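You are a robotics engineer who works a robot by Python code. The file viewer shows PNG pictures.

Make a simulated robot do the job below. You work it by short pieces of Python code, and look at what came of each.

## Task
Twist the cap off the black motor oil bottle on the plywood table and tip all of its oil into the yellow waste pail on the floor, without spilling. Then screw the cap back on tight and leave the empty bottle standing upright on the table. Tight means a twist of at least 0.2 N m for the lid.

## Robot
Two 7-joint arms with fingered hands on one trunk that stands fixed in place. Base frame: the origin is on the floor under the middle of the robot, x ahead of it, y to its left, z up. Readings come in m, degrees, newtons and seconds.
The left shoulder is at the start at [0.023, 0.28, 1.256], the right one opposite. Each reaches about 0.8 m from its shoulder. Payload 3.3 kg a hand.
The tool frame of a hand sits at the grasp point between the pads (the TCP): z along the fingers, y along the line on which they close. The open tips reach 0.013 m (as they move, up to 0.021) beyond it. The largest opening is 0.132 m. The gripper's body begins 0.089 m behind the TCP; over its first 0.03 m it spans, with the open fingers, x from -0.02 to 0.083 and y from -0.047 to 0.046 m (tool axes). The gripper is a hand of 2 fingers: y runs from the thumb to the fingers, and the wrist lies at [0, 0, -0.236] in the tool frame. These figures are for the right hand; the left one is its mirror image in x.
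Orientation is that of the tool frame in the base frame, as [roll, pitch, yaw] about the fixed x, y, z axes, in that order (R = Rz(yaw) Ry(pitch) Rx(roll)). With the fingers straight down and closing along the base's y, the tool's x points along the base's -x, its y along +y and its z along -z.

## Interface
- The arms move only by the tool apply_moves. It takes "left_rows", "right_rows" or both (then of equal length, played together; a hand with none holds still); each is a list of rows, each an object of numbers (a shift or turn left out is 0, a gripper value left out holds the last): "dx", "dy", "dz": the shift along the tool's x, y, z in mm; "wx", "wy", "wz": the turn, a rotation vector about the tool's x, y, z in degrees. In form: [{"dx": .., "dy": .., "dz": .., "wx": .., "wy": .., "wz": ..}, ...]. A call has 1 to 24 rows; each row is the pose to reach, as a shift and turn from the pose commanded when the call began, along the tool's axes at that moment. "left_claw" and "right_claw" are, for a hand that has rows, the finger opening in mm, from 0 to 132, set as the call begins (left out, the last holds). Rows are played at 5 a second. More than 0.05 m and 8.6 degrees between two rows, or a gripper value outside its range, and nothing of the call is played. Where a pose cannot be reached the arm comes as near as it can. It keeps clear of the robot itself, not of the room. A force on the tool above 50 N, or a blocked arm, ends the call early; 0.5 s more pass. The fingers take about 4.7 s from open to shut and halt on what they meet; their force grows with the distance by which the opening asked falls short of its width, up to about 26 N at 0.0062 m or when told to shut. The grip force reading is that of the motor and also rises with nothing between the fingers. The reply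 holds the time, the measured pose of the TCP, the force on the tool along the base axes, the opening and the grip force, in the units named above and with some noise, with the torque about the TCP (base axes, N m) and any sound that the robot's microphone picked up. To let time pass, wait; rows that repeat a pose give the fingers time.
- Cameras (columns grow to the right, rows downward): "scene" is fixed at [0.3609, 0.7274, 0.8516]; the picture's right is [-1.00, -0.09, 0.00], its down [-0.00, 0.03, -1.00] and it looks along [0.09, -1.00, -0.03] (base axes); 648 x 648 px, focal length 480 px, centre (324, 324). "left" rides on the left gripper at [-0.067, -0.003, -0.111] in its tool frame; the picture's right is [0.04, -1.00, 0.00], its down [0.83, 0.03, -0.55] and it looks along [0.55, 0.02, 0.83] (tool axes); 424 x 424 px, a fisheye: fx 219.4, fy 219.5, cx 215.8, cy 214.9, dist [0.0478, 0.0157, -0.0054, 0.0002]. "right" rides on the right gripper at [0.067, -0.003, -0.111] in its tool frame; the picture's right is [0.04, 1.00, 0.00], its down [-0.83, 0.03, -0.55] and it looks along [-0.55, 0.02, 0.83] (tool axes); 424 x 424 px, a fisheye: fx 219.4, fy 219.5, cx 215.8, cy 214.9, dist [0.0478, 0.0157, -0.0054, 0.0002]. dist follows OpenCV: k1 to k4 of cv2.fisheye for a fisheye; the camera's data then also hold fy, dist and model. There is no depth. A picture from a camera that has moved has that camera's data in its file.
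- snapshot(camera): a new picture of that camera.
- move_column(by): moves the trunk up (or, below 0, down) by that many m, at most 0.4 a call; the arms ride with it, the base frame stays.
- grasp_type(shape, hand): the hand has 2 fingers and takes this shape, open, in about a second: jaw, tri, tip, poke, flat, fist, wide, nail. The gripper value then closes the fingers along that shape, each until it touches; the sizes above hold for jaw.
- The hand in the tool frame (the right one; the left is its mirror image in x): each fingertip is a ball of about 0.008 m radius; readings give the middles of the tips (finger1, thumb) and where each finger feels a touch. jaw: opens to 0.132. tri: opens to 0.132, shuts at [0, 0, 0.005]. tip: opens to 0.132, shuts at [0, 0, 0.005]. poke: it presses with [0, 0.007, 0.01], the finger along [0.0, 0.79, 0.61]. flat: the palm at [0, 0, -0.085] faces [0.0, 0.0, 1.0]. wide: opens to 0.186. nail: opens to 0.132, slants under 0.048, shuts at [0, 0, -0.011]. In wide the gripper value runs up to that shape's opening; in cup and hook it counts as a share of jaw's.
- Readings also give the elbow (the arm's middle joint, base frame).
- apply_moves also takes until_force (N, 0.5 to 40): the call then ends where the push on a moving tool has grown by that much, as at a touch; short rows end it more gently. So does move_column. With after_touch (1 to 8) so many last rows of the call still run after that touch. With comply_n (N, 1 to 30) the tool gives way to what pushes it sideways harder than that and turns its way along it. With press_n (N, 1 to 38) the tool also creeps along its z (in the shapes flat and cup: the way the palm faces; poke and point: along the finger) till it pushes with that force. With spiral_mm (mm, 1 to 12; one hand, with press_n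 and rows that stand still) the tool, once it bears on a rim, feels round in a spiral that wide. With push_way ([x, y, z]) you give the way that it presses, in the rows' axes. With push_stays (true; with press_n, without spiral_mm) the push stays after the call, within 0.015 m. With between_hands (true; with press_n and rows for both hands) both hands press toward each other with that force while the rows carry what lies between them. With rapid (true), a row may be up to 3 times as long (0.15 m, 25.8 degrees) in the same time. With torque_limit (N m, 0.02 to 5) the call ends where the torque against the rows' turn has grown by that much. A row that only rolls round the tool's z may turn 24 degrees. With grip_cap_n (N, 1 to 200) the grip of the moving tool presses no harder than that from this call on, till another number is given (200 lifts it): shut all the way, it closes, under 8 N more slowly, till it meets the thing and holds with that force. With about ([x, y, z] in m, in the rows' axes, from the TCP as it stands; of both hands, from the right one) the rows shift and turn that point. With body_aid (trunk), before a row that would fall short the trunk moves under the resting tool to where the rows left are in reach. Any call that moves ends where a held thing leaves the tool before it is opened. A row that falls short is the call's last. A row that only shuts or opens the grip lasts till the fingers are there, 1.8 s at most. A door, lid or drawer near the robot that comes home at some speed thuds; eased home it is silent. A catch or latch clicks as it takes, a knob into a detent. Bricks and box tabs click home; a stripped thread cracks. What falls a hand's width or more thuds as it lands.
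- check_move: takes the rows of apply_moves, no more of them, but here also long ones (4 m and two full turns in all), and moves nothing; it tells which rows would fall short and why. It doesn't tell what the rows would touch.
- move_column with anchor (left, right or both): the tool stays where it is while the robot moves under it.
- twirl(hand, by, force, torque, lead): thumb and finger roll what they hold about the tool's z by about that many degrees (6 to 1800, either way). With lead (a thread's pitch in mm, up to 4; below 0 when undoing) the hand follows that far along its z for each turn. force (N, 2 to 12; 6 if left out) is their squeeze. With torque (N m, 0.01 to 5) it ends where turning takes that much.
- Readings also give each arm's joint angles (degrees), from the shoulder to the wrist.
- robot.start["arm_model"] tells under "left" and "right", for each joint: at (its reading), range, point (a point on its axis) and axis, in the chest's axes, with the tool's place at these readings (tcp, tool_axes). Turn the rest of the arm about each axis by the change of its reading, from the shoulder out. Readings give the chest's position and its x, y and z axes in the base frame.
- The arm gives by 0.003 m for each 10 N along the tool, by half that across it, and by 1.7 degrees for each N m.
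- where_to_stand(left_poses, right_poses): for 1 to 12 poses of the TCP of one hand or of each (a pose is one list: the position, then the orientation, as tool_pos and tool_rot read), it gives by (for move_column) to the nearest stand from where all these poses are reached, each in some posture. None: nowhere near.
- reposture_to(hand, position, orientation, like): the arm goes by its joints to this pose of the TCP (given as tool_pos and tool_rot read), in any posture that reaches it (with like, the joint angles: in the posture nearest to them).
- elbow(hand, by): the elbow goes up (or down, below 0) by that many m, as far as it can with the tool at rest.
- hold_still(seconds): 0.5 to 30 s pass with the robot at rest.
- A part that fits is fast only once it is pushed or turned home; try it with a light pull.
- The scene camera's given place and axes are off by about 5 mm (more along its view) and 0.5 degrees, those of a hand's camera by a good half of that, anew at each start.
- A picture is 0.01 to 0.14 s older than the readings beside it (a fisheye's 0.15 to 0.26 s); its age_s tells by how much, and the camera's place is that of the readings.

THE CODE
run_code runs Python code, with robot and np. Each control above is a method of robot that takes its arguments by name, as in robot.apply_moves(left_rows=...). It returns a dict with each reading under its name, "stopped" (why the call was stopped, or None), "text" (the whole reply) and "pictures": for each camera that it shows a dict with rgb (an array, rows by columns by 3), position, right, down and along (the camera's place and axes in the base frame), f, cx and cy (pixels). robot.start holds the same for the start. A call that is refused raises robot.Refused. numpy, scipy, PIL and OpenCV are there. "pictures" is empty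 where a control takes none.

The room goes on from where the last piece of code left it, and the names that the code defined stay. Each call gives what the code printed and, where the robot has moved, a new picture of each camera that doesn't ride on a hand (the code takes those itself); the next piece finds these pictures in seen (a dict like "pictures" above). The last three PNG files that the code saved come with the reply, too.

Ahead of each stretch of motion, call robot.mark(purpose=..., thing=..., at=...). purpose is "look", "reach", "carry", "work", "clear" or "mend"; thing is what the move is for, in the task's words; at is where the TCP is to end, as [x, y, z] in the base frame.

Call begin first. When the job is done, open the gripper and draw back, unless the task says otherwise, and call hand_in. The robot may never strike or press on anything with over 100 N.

Request:
begin()

```text
The code runs in /workdir/runs/start0.
t: 0.0
left_tool_pos: [0.3468, -0.0156, 1.1872]
left_tool_rot: [179.9, 0.0, 179.9]
left_wrist_force: [0.2, -0.1, 0.9]
left_moment: [0.02, 0.0, 0.0]
left_width: 0.132
left_grasp_force: 0.1
left_shape: jaw
left_fingertips: [[0.0002, 0.074, 0.005], [-0.0005, -0.0751, 0.0049]]
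left_joint angles: [150.9, -17.6, -125.8, 75.9, -41.2, 67.5, -74.1]
left_elbow: [0.1704, 0.1668, 1.484]
right_tool_pos: [0.4073, -0.3931, 1.1123]
right_tool_rot: [179.9, 0.0, -179.9]
right_wrist_force: [0.3, -0.5, 0.2]
right_moment: [0.03, 0.01, 0.01]
right_width: 0.1321
right_grasp_force: 0.0
right_shape: jaw
right_fingertips: [[0.0003, 0.0742, 0.005], [0.0004, -0.0744, 0.0039]]
right_joint angles: [129.2, -13.7, 114.0, 89.8, 76.7, 37.0, 107.4]
right_elbow: [0.2575, -0.2353, 1.4265]
trunk travel left (down, up): [-0.537, 0.224]
chest position: [0.0073, -0.0021, 1.2548]
chest axes: [[0.9999, 0.0002, -0.0161], [-0.0002, 1.0, 0.0014], [0.0161, -0.0014, 0.9999]]
at 0 s; pictures: scene
```

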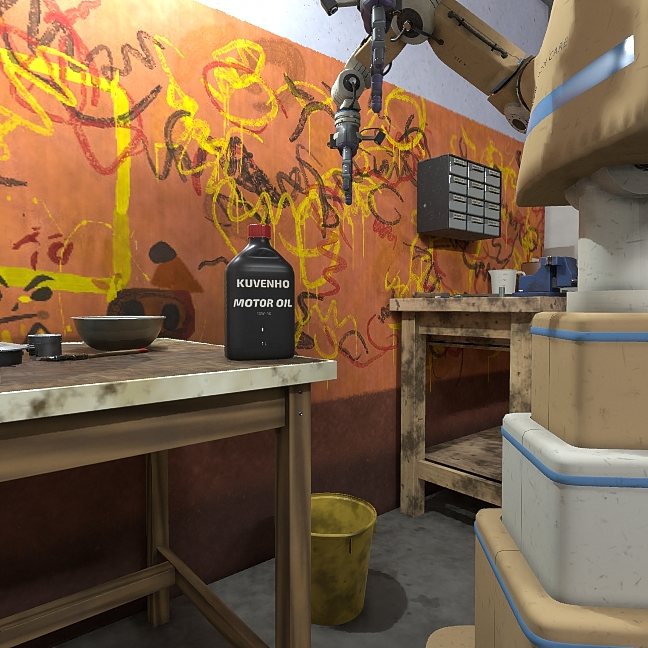

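```python
from PIL import Image
import json
print(robot.start.keys())
print(robot.start['arm_model'])
P={}
for c in ['scene','left','right']:
    r=robot.snapshot(camera=c)
    p=r['pictures'][c]; P[c]=p
    print(c,{k:(v if k!='rgb' else v.shape) for k,v in p.items()})
    im=Image.fromarray(p['rgb']); im=im.resize((im.width*2,im.height*2),Image.LANCZOS); im.save(c+'.png')
```

```text
dict_keys(['stopped', 'text', 't', 'left_tool_pos', 'left_tool_rot', 'left_wrist_force', 'left_moment', 'left_width', 'left_grasp_force', 'left_shape', 'left_fingertips', 'left_joint angles', 'left_elbow', 'right_tool_pos', 'right_tool_rot', 'right_wrist_force', 'right_moment', 'right_width', 'right_grasp_force', 'right_shape', 'right_fingertips', 'right_joint angles', 'right_elbow', 'trunk travel left (down, up)', 'chest position', 'chest axes', 'pictures', 'arm_model'])
{'left': {'at': [150.92, -17.58, -125.76, 75.89, -41.2, 67.51, -74.12], 'range': [[-66.0, 170.0], [-23.0, 147.0], [-147.0, 147.0], [2.0, 144.0], [-84.0, 84.0], [-115.0, 115.0], [-172.0, 172.0]], 'point': [[0.0155, 0.2159, 0.0006], [0.0155, 0.282, 0.0005], [0.0558, 0.2557, 0.0735], [0.1607, 0.1724, 0.2297], [0.2684, 0.0063, 0.2012], [0.3318, -0.0116, 0.1753], [0.3328, -0.0117, 0.1203]], 'axis': [[0.0, -1.0, 0.0014], [-0.8756, 0.0007, 0.483], [-0.4604, 0.3009, -0.8352], [0.7958, 0.5567, -0.2382], [-0.3506, 0.103, -0.9308], [0.2736, 0.9618, 0.0034], [-0.0187, 0.0018, 0.9998]], 'slides': [False, False, False, False, False, False, False], 'tcp': [0.3362, -0.0121, -0.061], 'tool_axes': [[-0.9998, 0.0, -0.0187], [0.0001, 1.0, -0.0018], [0.0187, -0.0018, -0.9998]]}, 'right': {'at': [129.18, -13.71, 114.03, 89.82, 76.66, 37.05, 107.42], 'range': [[-66.0, 170.0], [-23.0, 147.0], [-147.0, 147.0], [2.0, 144.0], [-84.0, 84.0], [-115.0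, 115.0], [-172.0, 172.0]], 'point': [[0.0155, -0.2124, 0.0012], [0.0155, -0.2785, 0.0013], [0.0811, -0.2577, 0.0551], [0.2462, -0.2343, 0.1757], [0.3522, -0.4031, 0.1587], [0.394, -0.3904, 0.1029], [0.395, -0.3905, 0.048]], 'axis': [[0.0, -1.0, 0.0014], [0.6345, -0.0011, -0.773], [0.7509, 0.2378, 0.616], [0.5049, 0.3945, -0.7678], [0.7496, 0.2406, 0.6166], [-0.3, 0.9539, -0.0076], [0.0192, -0.0019, -0.9998]], 'slides': [False, False, False, False, False, False, False], 'tcp': [0.3985, -0.3909, -0.1334], 'tool_axes': [[-0.9998, -0.0008, -0.0192], [-0.0007, 1.0, -0.0019], [0.0192, -0.0019, -0.9998]]}}
scene {'position': array([0.3609, 0.7274, 0.8516]), 'right': array([-0.996 , -0.0896,  0.    ]), 'down': array([-0.0031,  0.0343, -0.9994]), 'along': array([ 0.0896, -0.9954, -0.0344]), 'f': 479.9, 'cx': 324.0, 'cy': 324.0, 'age_s': 0.113, 'rgb': (648, 648, 3)}
left {'position': array([ 0.4136, -0.0185,  1.2983]), 'right': array([-4.100e-02, -9.992e-01, -3.000e-04]), 'down': array([-0.8325,  0.034 ,  0.553 ]), 'along': array([-0.5525,  0.023 , -0.8331]), 'f': 219.4, 'cx': 215.8, 'cy': 214.9, 'fy': 219.5, 'dist': array([ 0.0478,  0.0157, -0.0054,  0.0002]), 'model': 'fisheye', 'age_s': 0.22, 'rgb': (424, 424, 3)}
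right {'position': array([ 0.3405, -0.3965,  1.2246]), 'right': array([-4.31e-02,  9.99e-01,  6.00e-04]), 'down': array([0.8328, 0.0357, 0.5523]), 'along': array([ 0.5518,  0.0244, -0.8337]), 'f': 219.4, 'cx': 215.8, 'cy': 214.9, 'fy': 219.5, 'dist': array([ 0.0478,  0.0157, -0.0054,  0.0002]), 'model': 'fisheye', 'age_s': 0.224, 'rgb': (424, 424, 3)}
at 0 s; pictures: scene.png, left.png, right.png
```

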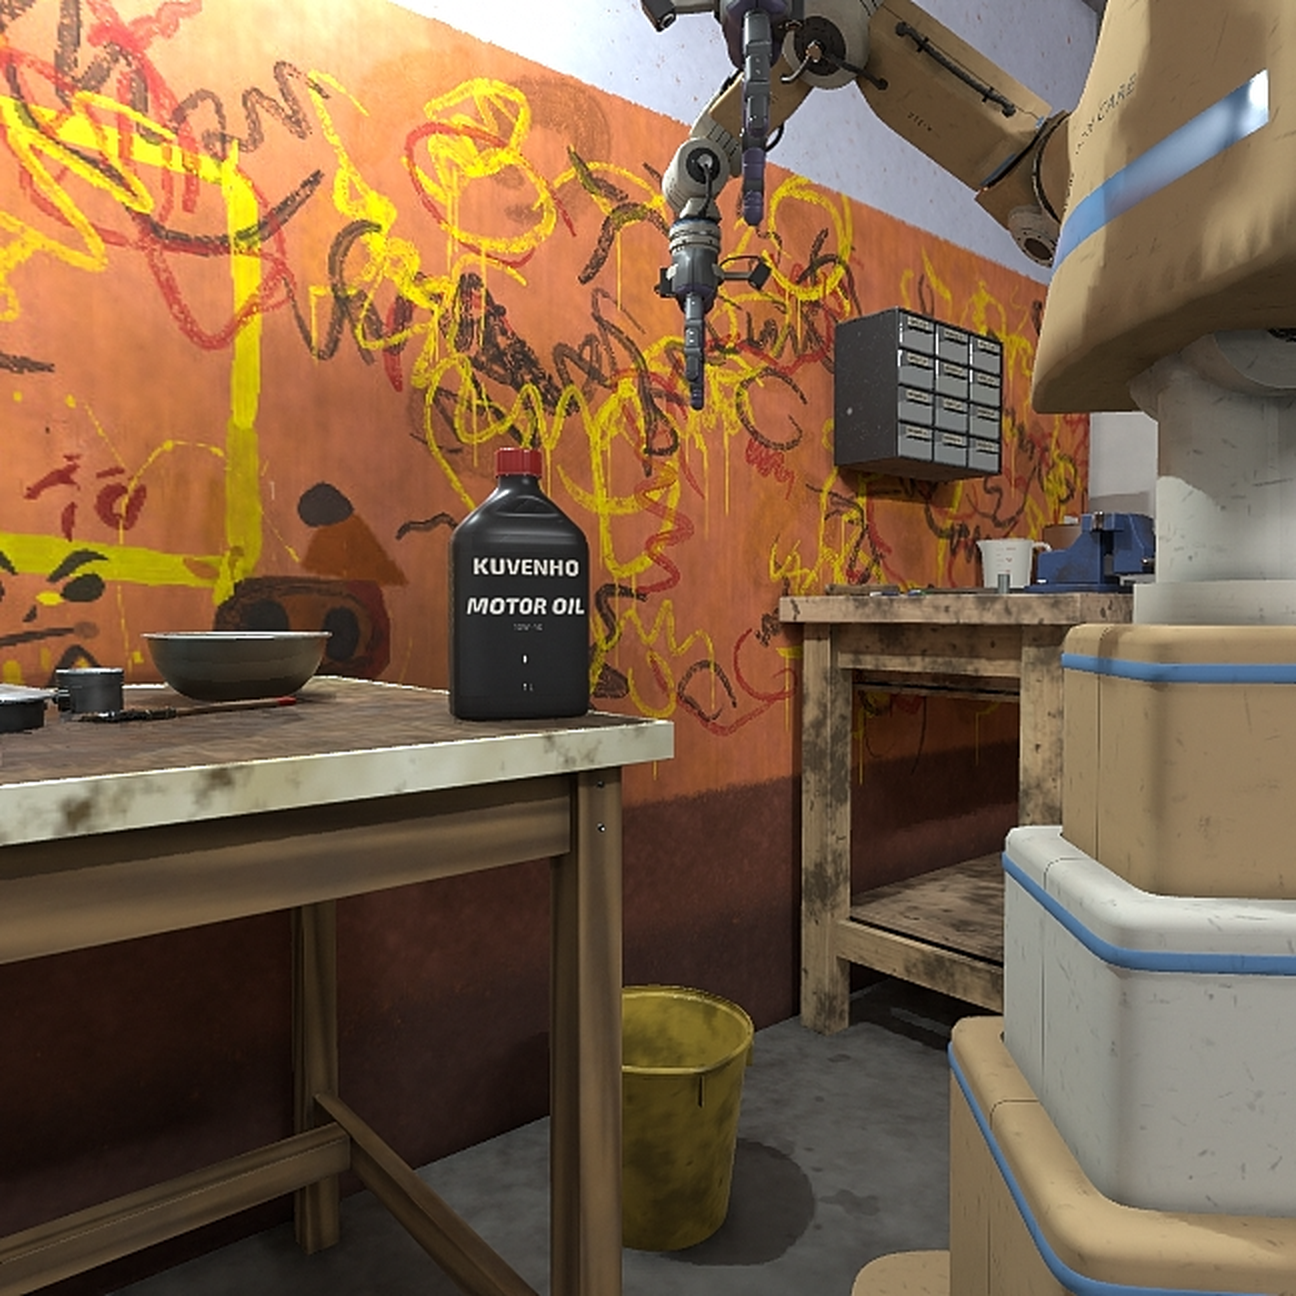

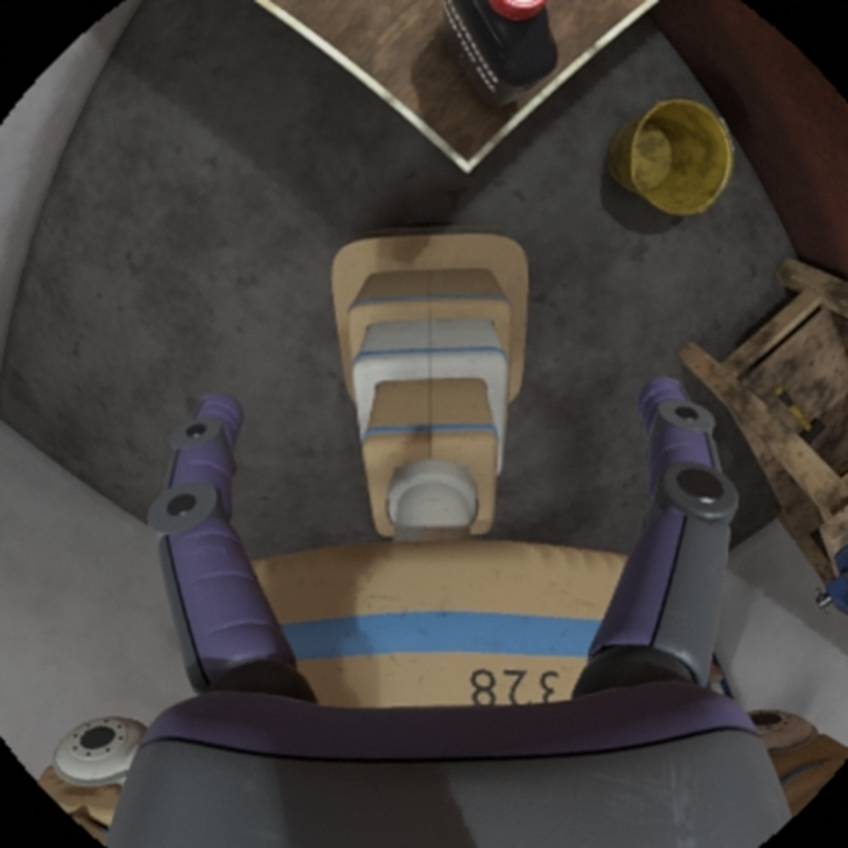

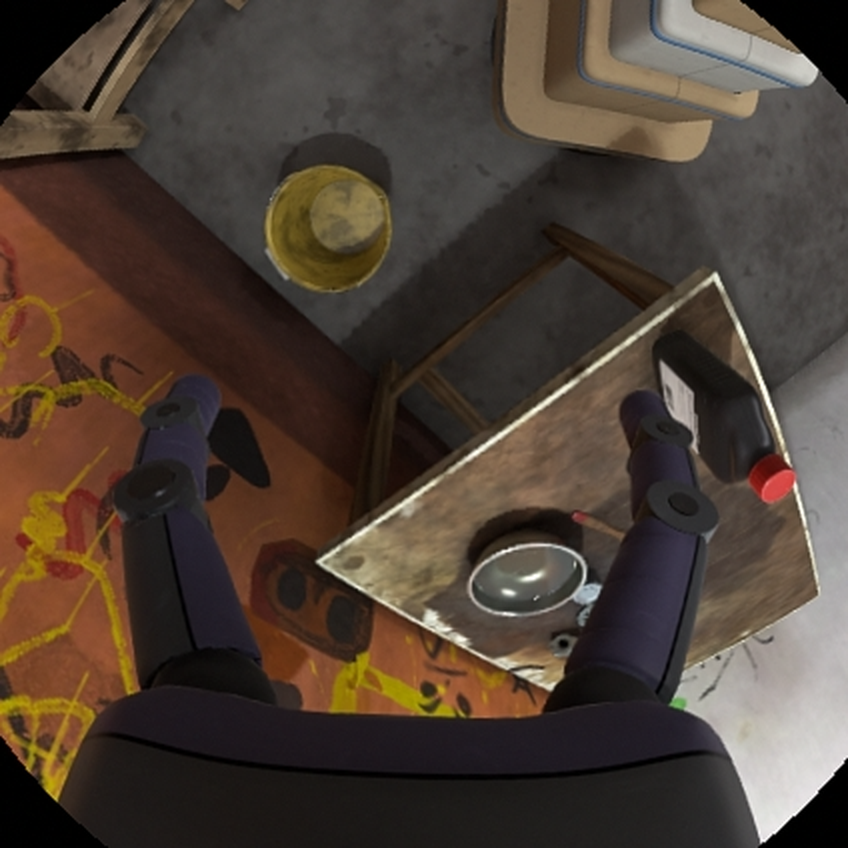

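```python
import cv2
from scipy.spatial.transform import Rotation as Rot
np.set_printoptions(precision=4,suppress=True)
def ray(p,u,v):
    if p.get('model')=='fisheye':
        K=np.array([[p['f'],0,p['cx']],[0,p['fy'],p['cy']],[0,0,1.]])
        xd=(u-p['cx'])/p['f']; yd=(v-p['cy'])/p['fy']; td=np.hypot(xd,yd); k=p['dist']; t=td
        for _ in range(30):
            t-= (t*(1+k[0]*t**2+k[1]*t**4+k[2]*t**6+k[3]*t**8)-td)/(1+3*k[0]*t**2+5*k[1]*t**4+7*k[2]*t**6+9*k[3]*t**8)
        d=np.array([np.sin(t)*xd/max(td,1e-9),np.sin(t)*yd/max(td,1e-9),np.cos(t)])
    else:
        d=np.array([(u-p['cx'])/p['f'],(v-p['cy'])/p['f'],1.]); d/=np.linalg.norm(d)
    w=d[0]*p['right']+d[1]*p['down']+d[2]*p['along']
    return np.array(p['position']),w/np.linalg.norm(w)
def proj(p,X):
    X=np.atleast_2d(X)-p['position']
    x=X@p['right'];y=X@p['down'];z=X@p['along']
    if p.get('model')=='fisheye':
        r=np.hypot(x,y);t=np.arctan2(r,z);k=p['dist']
        td=t*(1+k[0]*t**2+k[1]*t**4+k[2]*t**6+k[3]*t**8)
        return np.stack([p['cx']+p['f']*td*x/r,p['cy']+p['fy']*td*y/r],1)
    return np.stack([p['cx']+p['f']*x/z,p['cy']+p['f']*y/z],1)
def tri(*rs):
    A=np.zeros((3,3));b=np.zeros(3)
    for o,d in rs:
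        M=np.eye(3)-np.outer(d,d);A+=M;b+=M@o
    X=np.linalg.solve(A,b)
    return X,[round(float(np.linalg.norm(np.cross(X-o,d))),4) for o,d in rs]
def onz(r,z):
    o,d=r;return o+d*(z-o[2])/d[2]
def crop(p,x0,y0,x1,y1,s,name,gain=1.0,grid=10,pts=None):
    a=p['rgb'][y0:y1,x0:x1].astype(float)/255
    a=(np.clip(a,0,1)**(1/gain)*255).astype(np.uint8)
    a=cv2.resize(a,None,fx=s,fy=s,interpolation=cv2.INTER_CUBIC)
    if grid:
        for x in range((x0//grid+1)*grid,x1,grid):
            X=int((x-x0+.5)*s);cv2.line(a,(X,0),(X,8),(0,255,255),1);cv2.putText(a,str(x),(X-12,20),0,.35,(0,255,255),1)
        for y in range((y0//grid+1)*grid,y1,grid):
            Y=int((y-y0+.5)*s);cv2.line(a,(0,Y),(8,Y),(0,255,255),1);cv2.putText(a,str(y),(10,Y+4),0,.35,(0,255,255),1)
    if pts is not None:
        for u,v in pts:
            cv2.circle(a,(int((u-x0+.5)*s),int((v-y0+.5)*s)),1,(0,255,0),-1)
    Image.fromarray(a).save(name)
h=lambda U,V:((U+.5)/2-.5,(V+.5)/2-.5)
S,L,R=P['scene'],P['left'],P['right']
print('corner',tri(ray(S,*h(673,722)),ray(L,*h(467,170)),ray(R,*h(716,272))))
print('corner2',tri(ray(S,*h(330,677)),ray(R,*h(318,562))))
print('cap',tri(ray(S,*h(519,450)),ray(R,*h(776,481))))
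print('pail rim',tri(ray(L,*h(683,156)),ray(R,*h(328,229))))
crop(S,210,210,320,375,7,'a.png',1.6)
crop(R,310,130,410,265,8,'b.png',1.6)
crop(L,200,0,300,90,9,'c.png',1.6)
```

```text
corner (array([ 0.4111, -0.0594,  0.7627]), [0.0013, 0.0017, 0.0018])
corner2 (array([ 0.9201, -0.5614,  0.7641]), [0.0027, 0.0027])
cap (array([ 0.5421, -0.0838,  0.9888]), [0.0047, 0.0047])
pail rim (array([ 0.4728, -0.617 ,  0.2469]), [0.0003, 0.0003])
at 0 s; pictures: a.png, b.png, c.png
```

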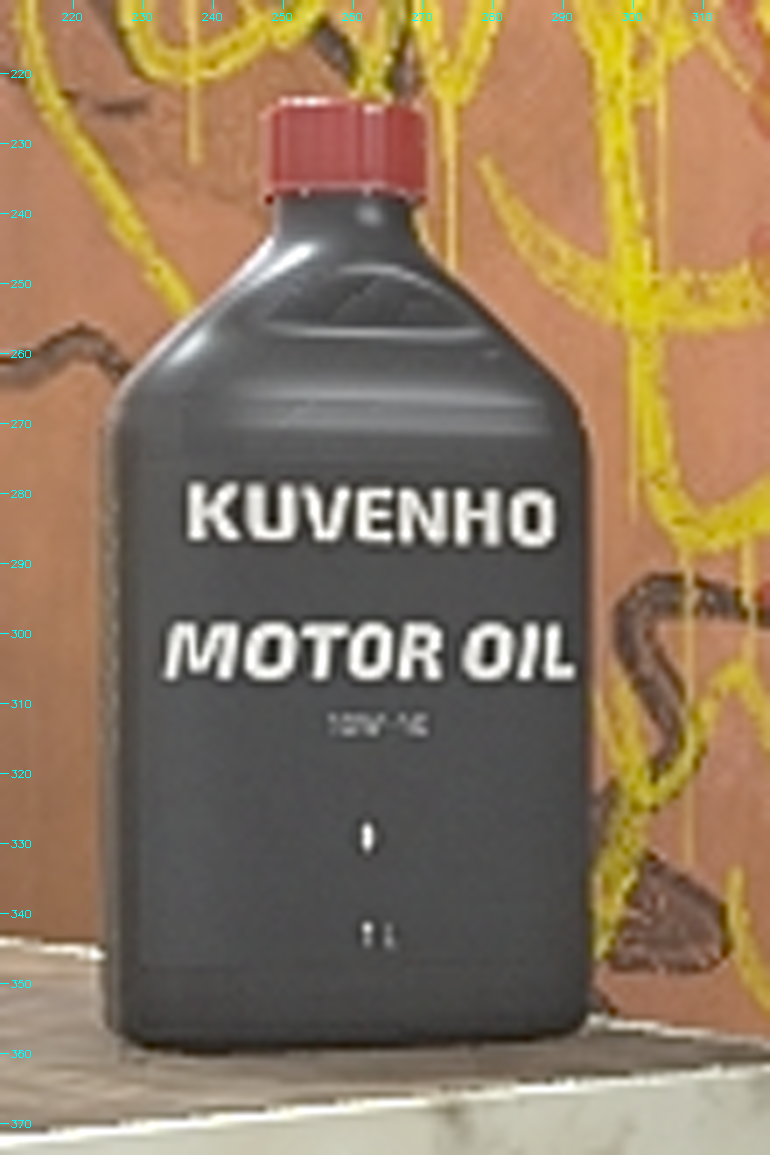

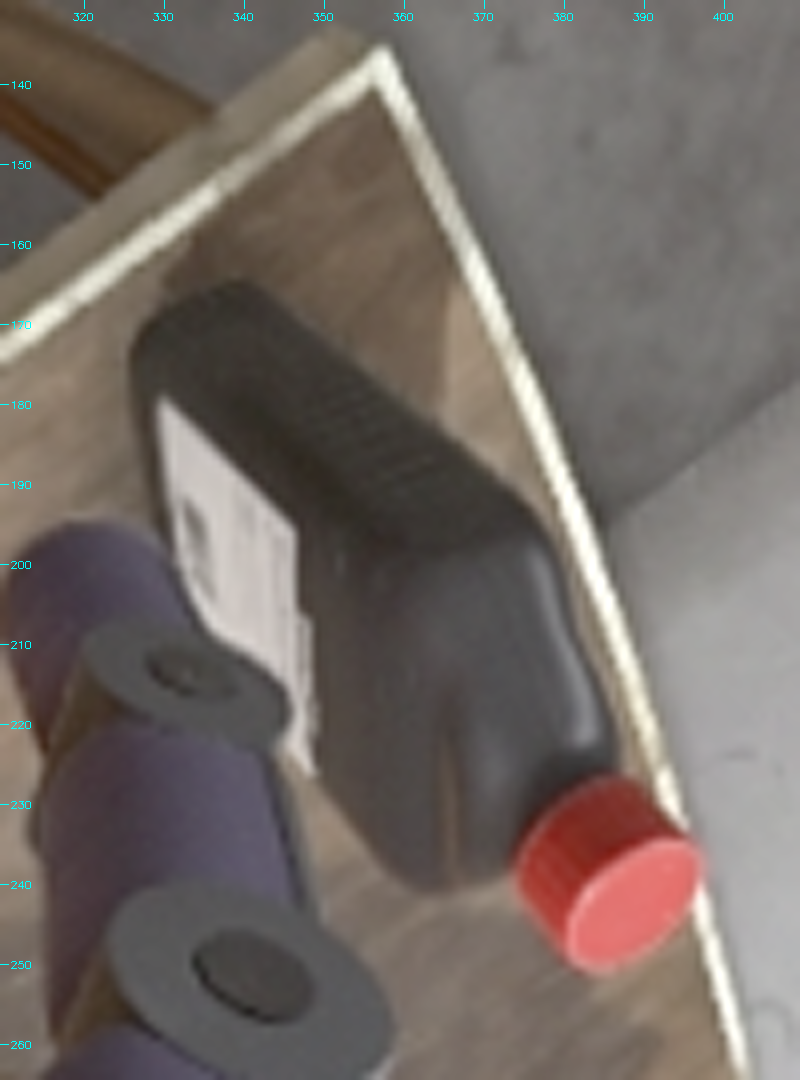

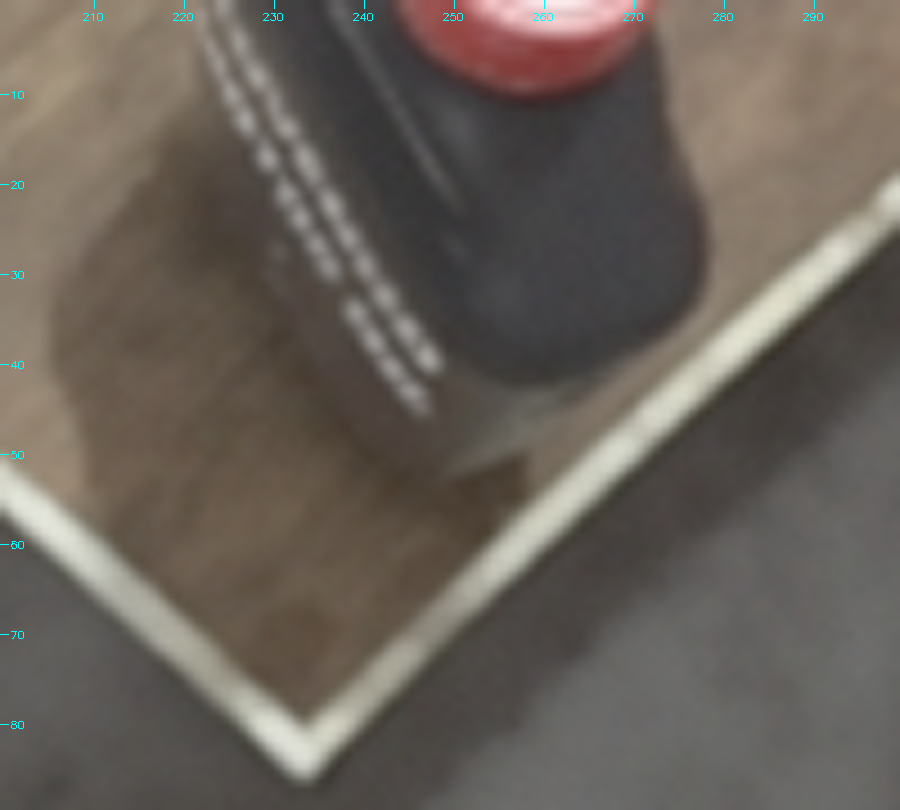

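```python
print('cap top',tri(ray(S,259,225.7),ray(R,388.6,242.3)))
a=tri(ray(S,289,283.5),ray(L,248.2,40.5));print(a)
b=tri(ray(S,291.5,306),ray(L,246.8,45.3));print(b)
c=tri(ray(S,273.5,303),ray(L,237.5,31.5));print(c)
for z,pts in [(a[0][2],[(248,40),(224.5,2)]),(0.862,[(246.2,44),(222.5,4)])]:
    q=[onz(ray(L,*p),z) for p in pts];d=q[1]-q[0];print(q,np.degrees(np.arctan2(d[1],d[0])))
print('base R',[onz(ray(R,*p),.763) for p in [(326,174),(329,168),(339,164.7),(330,195)]])
print('base L',[onz(ray(L,*p),.763) for p in [(248,52.5),(256,50)]])
print('base S',[onz(ray(S,*p),.763) for p in [(230,359.5),(260,359.3),(288,357.7)]])
crop(S,295,480,395,640,7,'a.png',1.6)
crop(R,120,70,210,160,9,'b.png',1.6)
crop(L,295,40,375,120,9,'c.png',1.6)
```

```text
cap top (array([ 0.5436, -0.082 ,  0.989 ]), [0.0022, 0.0022])
(array([ 0.4904, -0.0749,  0.8917]), [0.002, 0.002])
(array([ 0.4874, -0.0776,  0.8539]), [0.0012, 0.0012])
(array([ 0.5137, -0.0605,  0.8586]), [0.0024, 0.0024])
[array([ 0.4892, -0.0749,  0.8917]), array([ 0.5563, -0.0383,  0.8917])] 28.624849238427174
[array([ 0.4872, -0.0756,  0.862 ]), array([ 0.5629, -0.0361,  0.862 ])] 27.5605009032314
base R [array([ 0.5159, -0.1213,  0.763 ]), array([ 0.4997, -0.1177,  0.763 ]), array([ 0.4883, -0.0925,  0.763 ]), array([ 0.5721, -0.0919,  0.763 ])]
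base L [array([ 0.4846, -0.0922,  0.763 ]), array([ 0.4907, -0.1102,  0.763 ])]
base S [array([ 0.5936, -0.0703,  0.763 ]), array([ 0.5433, -0.078 ,  0.763 ]), array([ 0.4999, -0.1082,  0.763 ])]
at 0 s; pictures: a.png, b.png, c.png
```

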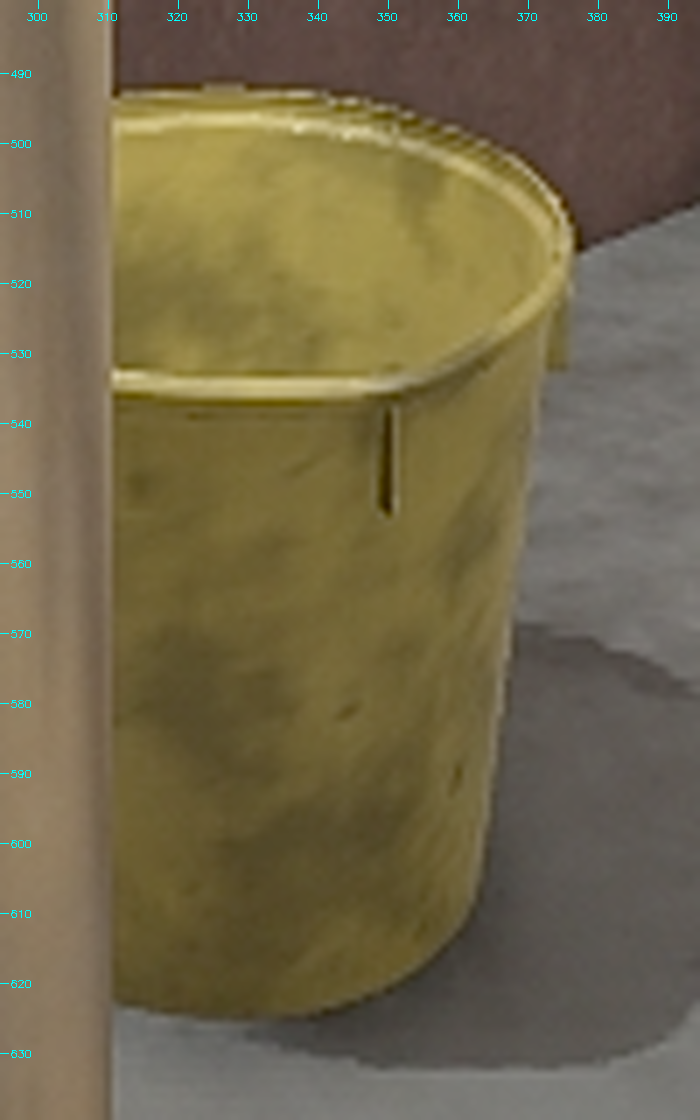

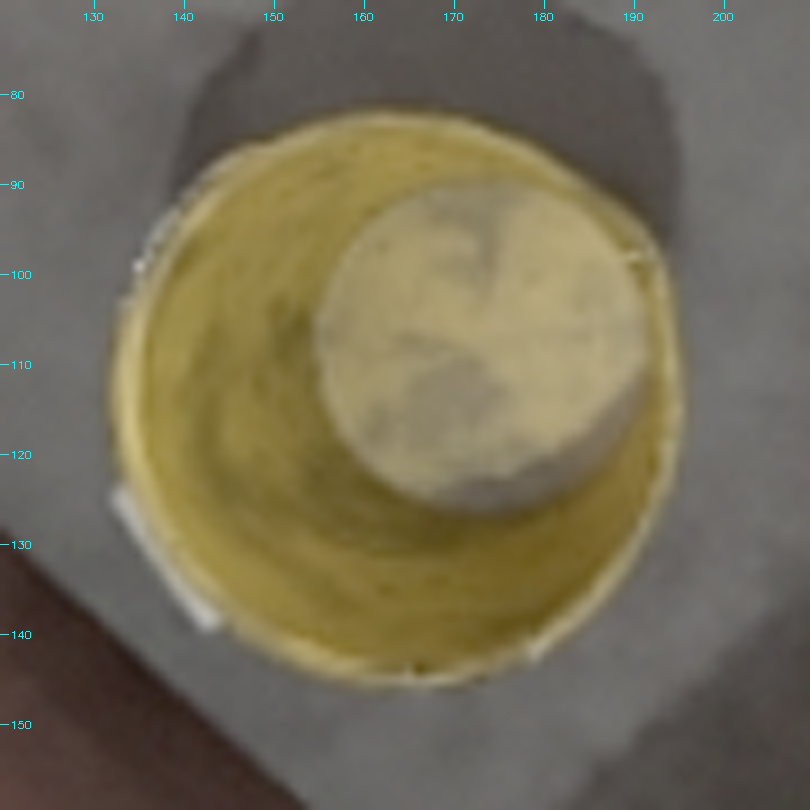

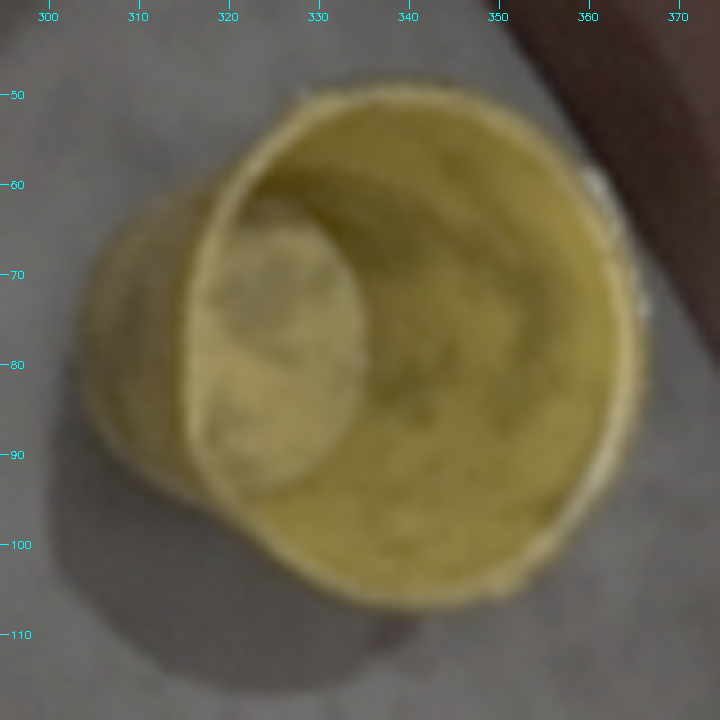

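```python
from scipy.optimize import least_squares
rimpts=[(R,[(163,83),(147,87.5),(137.5,99),(133.5,112),(136,126),(144,138),(164,144.5),(180,140.5),(191,128),(194.3,115),(176,85.5)]),
(L,[(340,49.8),(352,53),(361,63),(365,78),(361.5,92),(353,102),(341,106),(328,102),(316.5,70),(322,58.5)]),
(S,[(312,533.7),(325,535),(366,527),(374,516),(368,506),(350,499),(325,496.5),(312,497)])]
def res(x):
    o=[]
    for p,pts in rimpts:
        for u in pts:
            X=onz(ray(p,*u),x[2]);o.append(np.hypot(*(X[:2]-x[:2]))-x[3])
    return o
s=least_squares(res,[.47,-.62,.25,.13]);print(s.x,np.abs(s.fun).max())
PAIL=s.x
print('wall foot',[onz(ray(R,*h(*u)),0) for u in [(125,152),(240,255),(340,345)]])
print('bench leg',onz(ray(R,*h(145,130)),0),onz(ray(S,*h(828,1034)),0))
print('base',[onz(ray(R,*h(*u)),0.2) for u in [(505,60),(530,128),(690,155)]])
def bottle_pts(c,yaw,W,D,zs,r=.012):
    o=[]
    for z in zs:
        for sx,sy,a0 in [(1,1,0),(-1,1,90),(-1,-1,180),(1,-1,270)]:
            for a in np.radians(np.linspace(a0,a0+90,6)):
                o.append([sx*(W/2-r)+r*np.cos(a),sy*(D/2-r)+r*np.sin(a),z])
        for t in np.linspace(-1,1,12):
            o+= [[t*(W/2-r),D/2,z],[t*(W/2-r),-D/2,z],[W/2,t*(D/2-r),z],[-W/2,t*(D/2-r),z]]
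    o=np.array(o)@Rot.from_euler('z',yaw,degrees=True).as_matrix().T+[c[0],c[1],0]
    return o
def circ(c,r,z,n=36): 
    a=np.linspace(0,2*np.pi,n,endpoint=False);return np.stack([c[0]+r*np.cos(a),c[1]+r*np.sin(a),np.full(n,z)],1)
c=[.5435,-.082]
M=np.vstack([bottle_pts(c,28,.116,.058,[.766,.92]),circ(c,.0195,.989),circ(c,.0195,.967)])
crop(S,210,210,320,375,7,'a.png',1.6,pts=proj(S,M))
crop(R,310,130,410,265,8,'b.png',1.6,pts=proj(R,M))
crop(L,200,0,300,90,9,'c.png',1.6,pts=proj(L,M))
```

```text
[ 0.4719 -0.6132  0.2645  0.1332] 0.00789745740326811
wall foot [array([ 0.2318, -1.2827,  0.    ]), array([ 0.5712, -0.9382,  0.    ]), array([ 0.8536, -0.6526,  0.    ])]
bench leg [ 0.1803 -1.2055  0.    ] [ 0.1696 -1.2235  0.    ]
base [array([ 0.0908, -0.2551,  0.2   ]), array([ 0.2338, -0.1905,  0.2   ]), array([0.2264, 0.1993, 0.2   ])]
at 0 s; pictures: a.png, b.png, c.png
```

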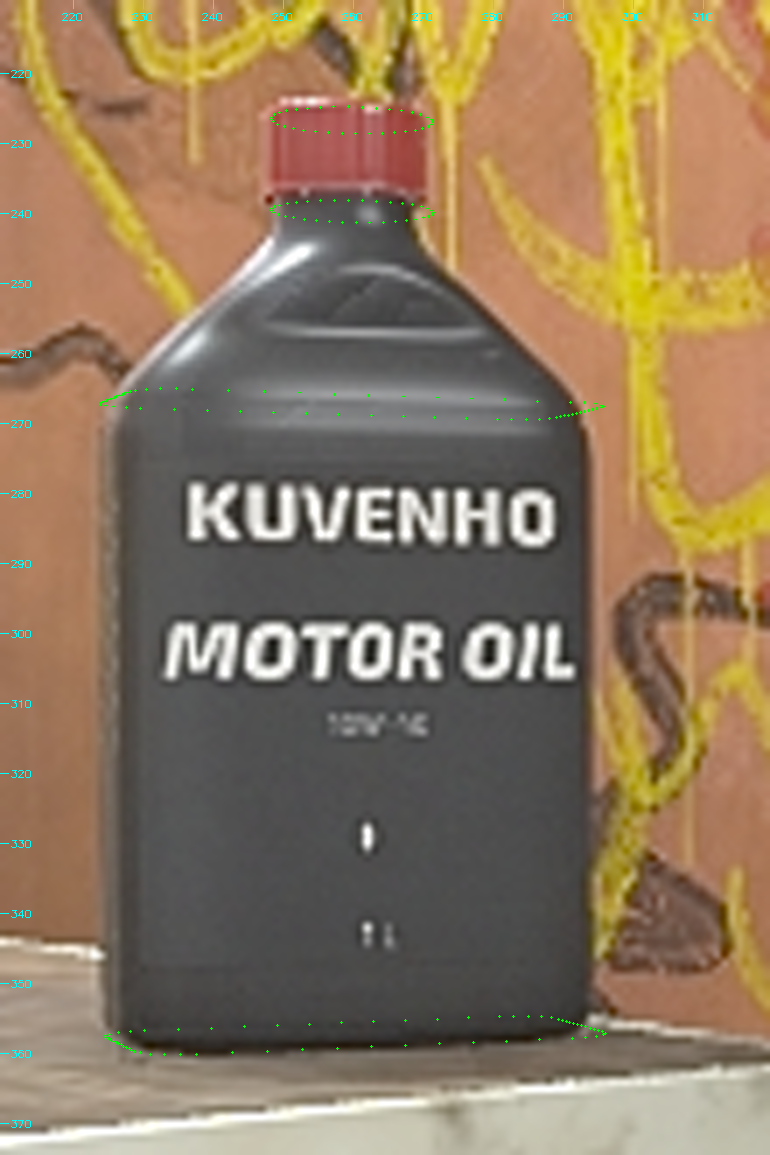

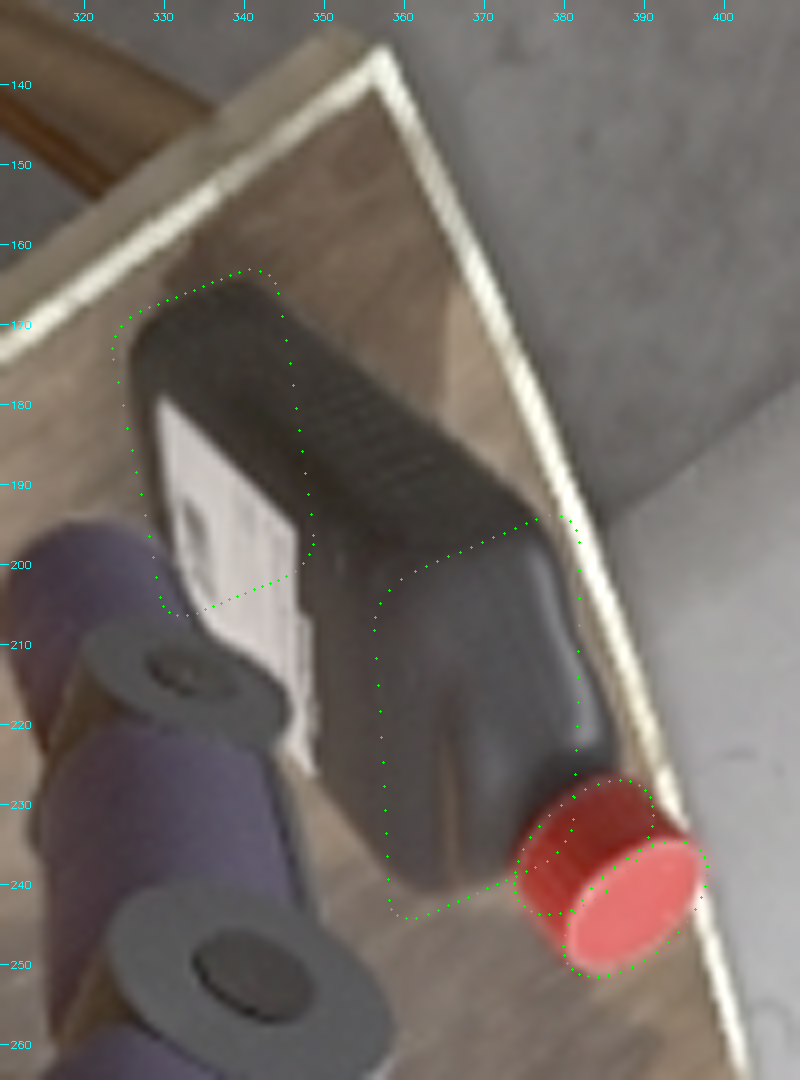

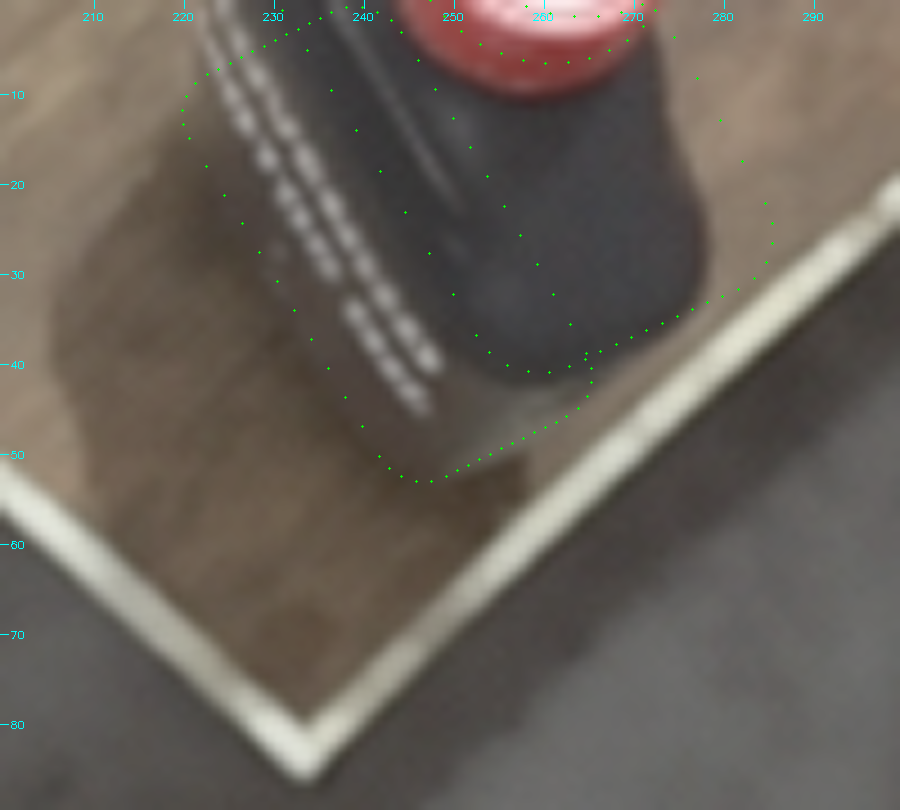

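```python
AM=robot.start['arm_model']
CH=np.array(robot.start['chest position']);CA=np.array(robot.start['chest axes']).T
def fk(side,q,dz=0,allp=False):
    m=AM[side];Rm=np.eye(3);t=np.zeros(3);pts=[];axs=[]
    for i in range(7):
        a=np.array(m['axis'][i]);a/=np.linalg.norm(a);p=np.array(m['point'][i])
        pts.append(Rm@p+t);axs.append(Rm@a)
        Ri=Rot.from_rotvec(a*np.radians(q[i]-m['at'][i])).as_matrix()
        t=t+Rm@(p-Ri@p);Rm=Rm@Ri
    o=CH+[0,0,dz]
    pos=CA@(Rm@np.array(m['tcp'])+t)+o;Rt=CA@Rm@np.array(m['tool_axes']).T
    if allp: return pos,Rt,np.array(pts)@CA.T+o,np.array(axs)@CA.T
    return pos,Rt
for s_ in ['left','right']: print(fk(s_,robot.start[s_+'_joint angles']))
def ik(side,pos,Rt,q0,dz=0,w=2e-5,marg=3):
    rg=np.array(AM[side]['range']);lo=rg[:,0]+marg;hi=rg[:,1]-marg
    q0=np.clip(np.array(q0,float),lo+.01,hi-.01)
    def f(q):
        p,r=fk(side,q,dz);return np.r_[p-pos,.3*Rot.from_matrix(r@Rt.T).as_rotvec(),w*(q-q0)]
    def J(q):
        p,r,P_,A_=fk(side,q,dz,True)
        return np.vstack([np.cross(A_,p-P_).T*np.pi/180,.3*A_.T*np.pi/180,w*np.eye(7)])
    s=least_squares(f,q0,jac=J,bounds=(lo,hi),max_nfev=80)
    return s.x,np.linalg.norm(s.fun[:6])
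rng=np.random.default_rng(0)
def iks(side,pos,Rt,dz=0,n=12):
    rg=np.array(AM[side]['range']);o=[]
    for i in range(n):
        q,e=ik(side,np.array(pos),Rt,rng.uniform(rg[:,0],rg[:,1]),dz)
        o.append((round(e,3),q))
    o.sort(key=lambda x:x[0]);return o
def Rz(a):return Rot.from_euler('z',a,degrees=True).as_matrix()
def Ry(a):return Rot.from_euler('y',a,degrees=True).as_matrix()
def Rx(a):return Rot.from_euler('x',a,degrees=True).as_matrix()
DOWN=np.diag([-1.,1,-1])
SIDE=np.array([[0,0,1.],[0,-1,0],[1,0,0]]) # x up, z ahead
def side(hd,pitch=0,roll=0): return Rz(hd)@Ry(pitch)@SIDE@Rz(roll)
def rpy(Rm): return Rot.from_matrix(Rm).as_euler('xyz',degrees=True)
np.set_printoptions(precision=3,suppress=True,linewidth=150)
qL=robot.start['left_joint angles'];qR=robot.start['right_joint angles']
for xy in [(.542,-.08),(.48,-.06),(.46,-.055),(.42,-.03),(.38,0)]:
    for dz in [0,-.1]:
        q,e=ik('left',np.r_[xy,.985],DOWN,qL,dz);print('L',xy,dz,q.round(0),round(e,3))
for dz in [0,-.1,-.2]:
  for pitch in [0,20]:
    print('grasp',dz,pitch)
    for e,q in iks('right',[.55,-.076,.87],side(28,pitch),dz,8)[:5]: print('  ',e,q.round(0),fk('right',q,dz,True)[2][3])
print(robot.where_to_stand(left_poses=[[.542,-.08,.985,180,0,180]])['text'])
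print(robot.where_to_stand(right_poses=[[.542,-.08,.985,180,0,180]])['text'])
```

```text
(array([ 0.3426, -0.0139,  1.1881]), array([[-1.    , -0.0008,  0.0025],
       [-0.0009,  1.    ,  0.0003],
       [-0.0025,  0.0003, -1.    ]]))
(array([ 0.4039, -0.3927,  1.1147]), array([[-1.    , -0.0015,  0.0044],
       [-0.0016,  1.    , -0.0002],
       [-0.0044, -0.0002, -1.    ]]))
L (0.542, -0.08) 0 [ 108.  -20. -134.   47.  -44.   41.  -96.] 0.096
L (0.542, -0.08) -0.1 [ 122.  -20. -144.   50.  -27.   57.  -81.] 0.097
L (0.48, -0.06) 0 [ 108.  -20. -123.   51.  -59.   34. -101.] 0.058
L (0.48, -0.06) -0.1 [ 125.  -20. -133.   57.  -44.   53.  -88.] 0.06
L (0.46, -0.055) 0 [ 107.  -20. -119.   52.  -64.   31. -102.] 0.047
L (0.46, -0.055) -0.1 [ 126.  -20. -130.   59.  -49.   52.  -89.] 0.05
L (0.42, -0.03) 0 [ 106.  -20. -112.   54.  -73.   27. -104.] 0.017
L (0.42, -0.03) -0.1 [ 127.  -20. -125.   63.  -57.   51.  -91.] 0.02
L (0.38, 0) 0 [ 124.  -20. -134.   81.  -37.   38.  -73.] 0.0
L (0.38, 0) -0.1 [ 137.  -18. -131.   79.  -38.   52.  -74.] 0.0
grasp 0 0
   0.0 [ 14.   3. -27.  62.  -3.  18.  97.] [ 0.112 -0.283  0.977]
   0.012 [  47.    3. -144.   31.   63.  -29. -169.] [ 0.218 -0.282  1.038]
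   0.012 [  47.    3. -144.   31.   63.  -29. -169.] [ 0.218 -0.282  1.038]
   0.012 [  47.    3. -144.   31.   63.  -29. -169.] [ 0.218 -0.282  1.038]
   0.012 [  47.    3. -144.   31.   63.  -29. -169.] [ 0.218 -0.282  1.038]
grasp 0 20
   0.0 [ 12.   4. -23.  82.  -9. -20.  98.] [ 0.108 -0.287  0.975]
   0.005 [  74.   13. -144.   78.   37.  -41. -169.] [ 0.292 -0.332  1.152]
   0.056 [  78.  -20.  144.   70.   45.  -67. -102.] [ 0.29  -0.197  1.171]
   0.056 [  78.  -20.  144.   70.   45.  -67. -102.] [ 0.29  -0.197  1.171]
   0.095 [ 48. -11. 144.   5.   3. -36. -72.] [ 0.219 -0.24   1.043]
grasp -0.1 0
   0.0 [  54.   25. -110.   84.   54.  -23.  149.] [ 0.237 -0.381  0.983]
   0.0 [  7. -20.  13.  87. -38. -12.  73.] [ 0.082 -0.187  0.885]
   0.0 [  7. -20.  13.  87. -38. -12.  73.] [ 0.082 -0.187  0.885]
   0.028 [  78.  -20.  144.   72.   81.  -88. -140.] [ 0.29  -0.197  1.071]
   0.028 [  78.  -20.  144.   72.   81.  -88. -140.] [ 0.29  -0.197  1.071]
grasp -0.1 20
   0.0 [ 53.  33. -85. 100.  12. -39. 152.] [ 0.23  -0.415  0.998]
   0.0 [ 11. -14.  -1. 100. -24. -44.  86.] [ 0.099 -0.211  0.882]
   0.0 [ 10. -20.   5. 100. -27. -45.  79.] [ 0.096 -0.183  0.89 ]
   0.0 [ 12.  -5. -11. 100. -20. -42.  95.] [ 0.107 -0.251  0.877]
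   0.0 [ 36.  28. -60. 101.   3. -38. 137.] [ 0.19  -0.395  0.944]
grasp -0.2 0
   0.0 [ 11.  -4. -11. 106. -19. -26.  96.] [ 0.1   -0.254  0.775]
   0.0 [ 52.  33. -87. 105.  37. -31. 137.] [ 0.224 -0.418  0.893]
   0.05 [ 101.   18. -144.  103.   41.  -53. -169.] [ 0.305 -0.353  1.082]
   0.059 [  94.  -20.  144.   81.   81.  -78. -133.] [ 0.303 -0.197  1.047]
   0.059 [  94.  -20.  144.   81.   81.  -78. -133.] [ 0.303 -0.197  1.047]
grasp -0.2 20
   0.0 [ 43.  27. -47. 111. -23. -52. 153.] [ 0.219 -0.395  0.871]
   0.0 [ 61.  35. -71. 112. -15. -49. 169.] [ 0.247 -0.427  0.937]
   0.0 [ 19. -20.   3. 111. -34. -63.  93.] [ 0.137 -0.182  0.805]
   0.0 [ 113.   19. -144.  112.   11.  -49. -146.] [ 0.291 -0.358  1.143]
   0.0 [  90.   34. -110.  112.   -2.  -48. -169.] [ 0.279 -0.422  1.044]
by: None
by: None
at 0 s; pictures: scene
```

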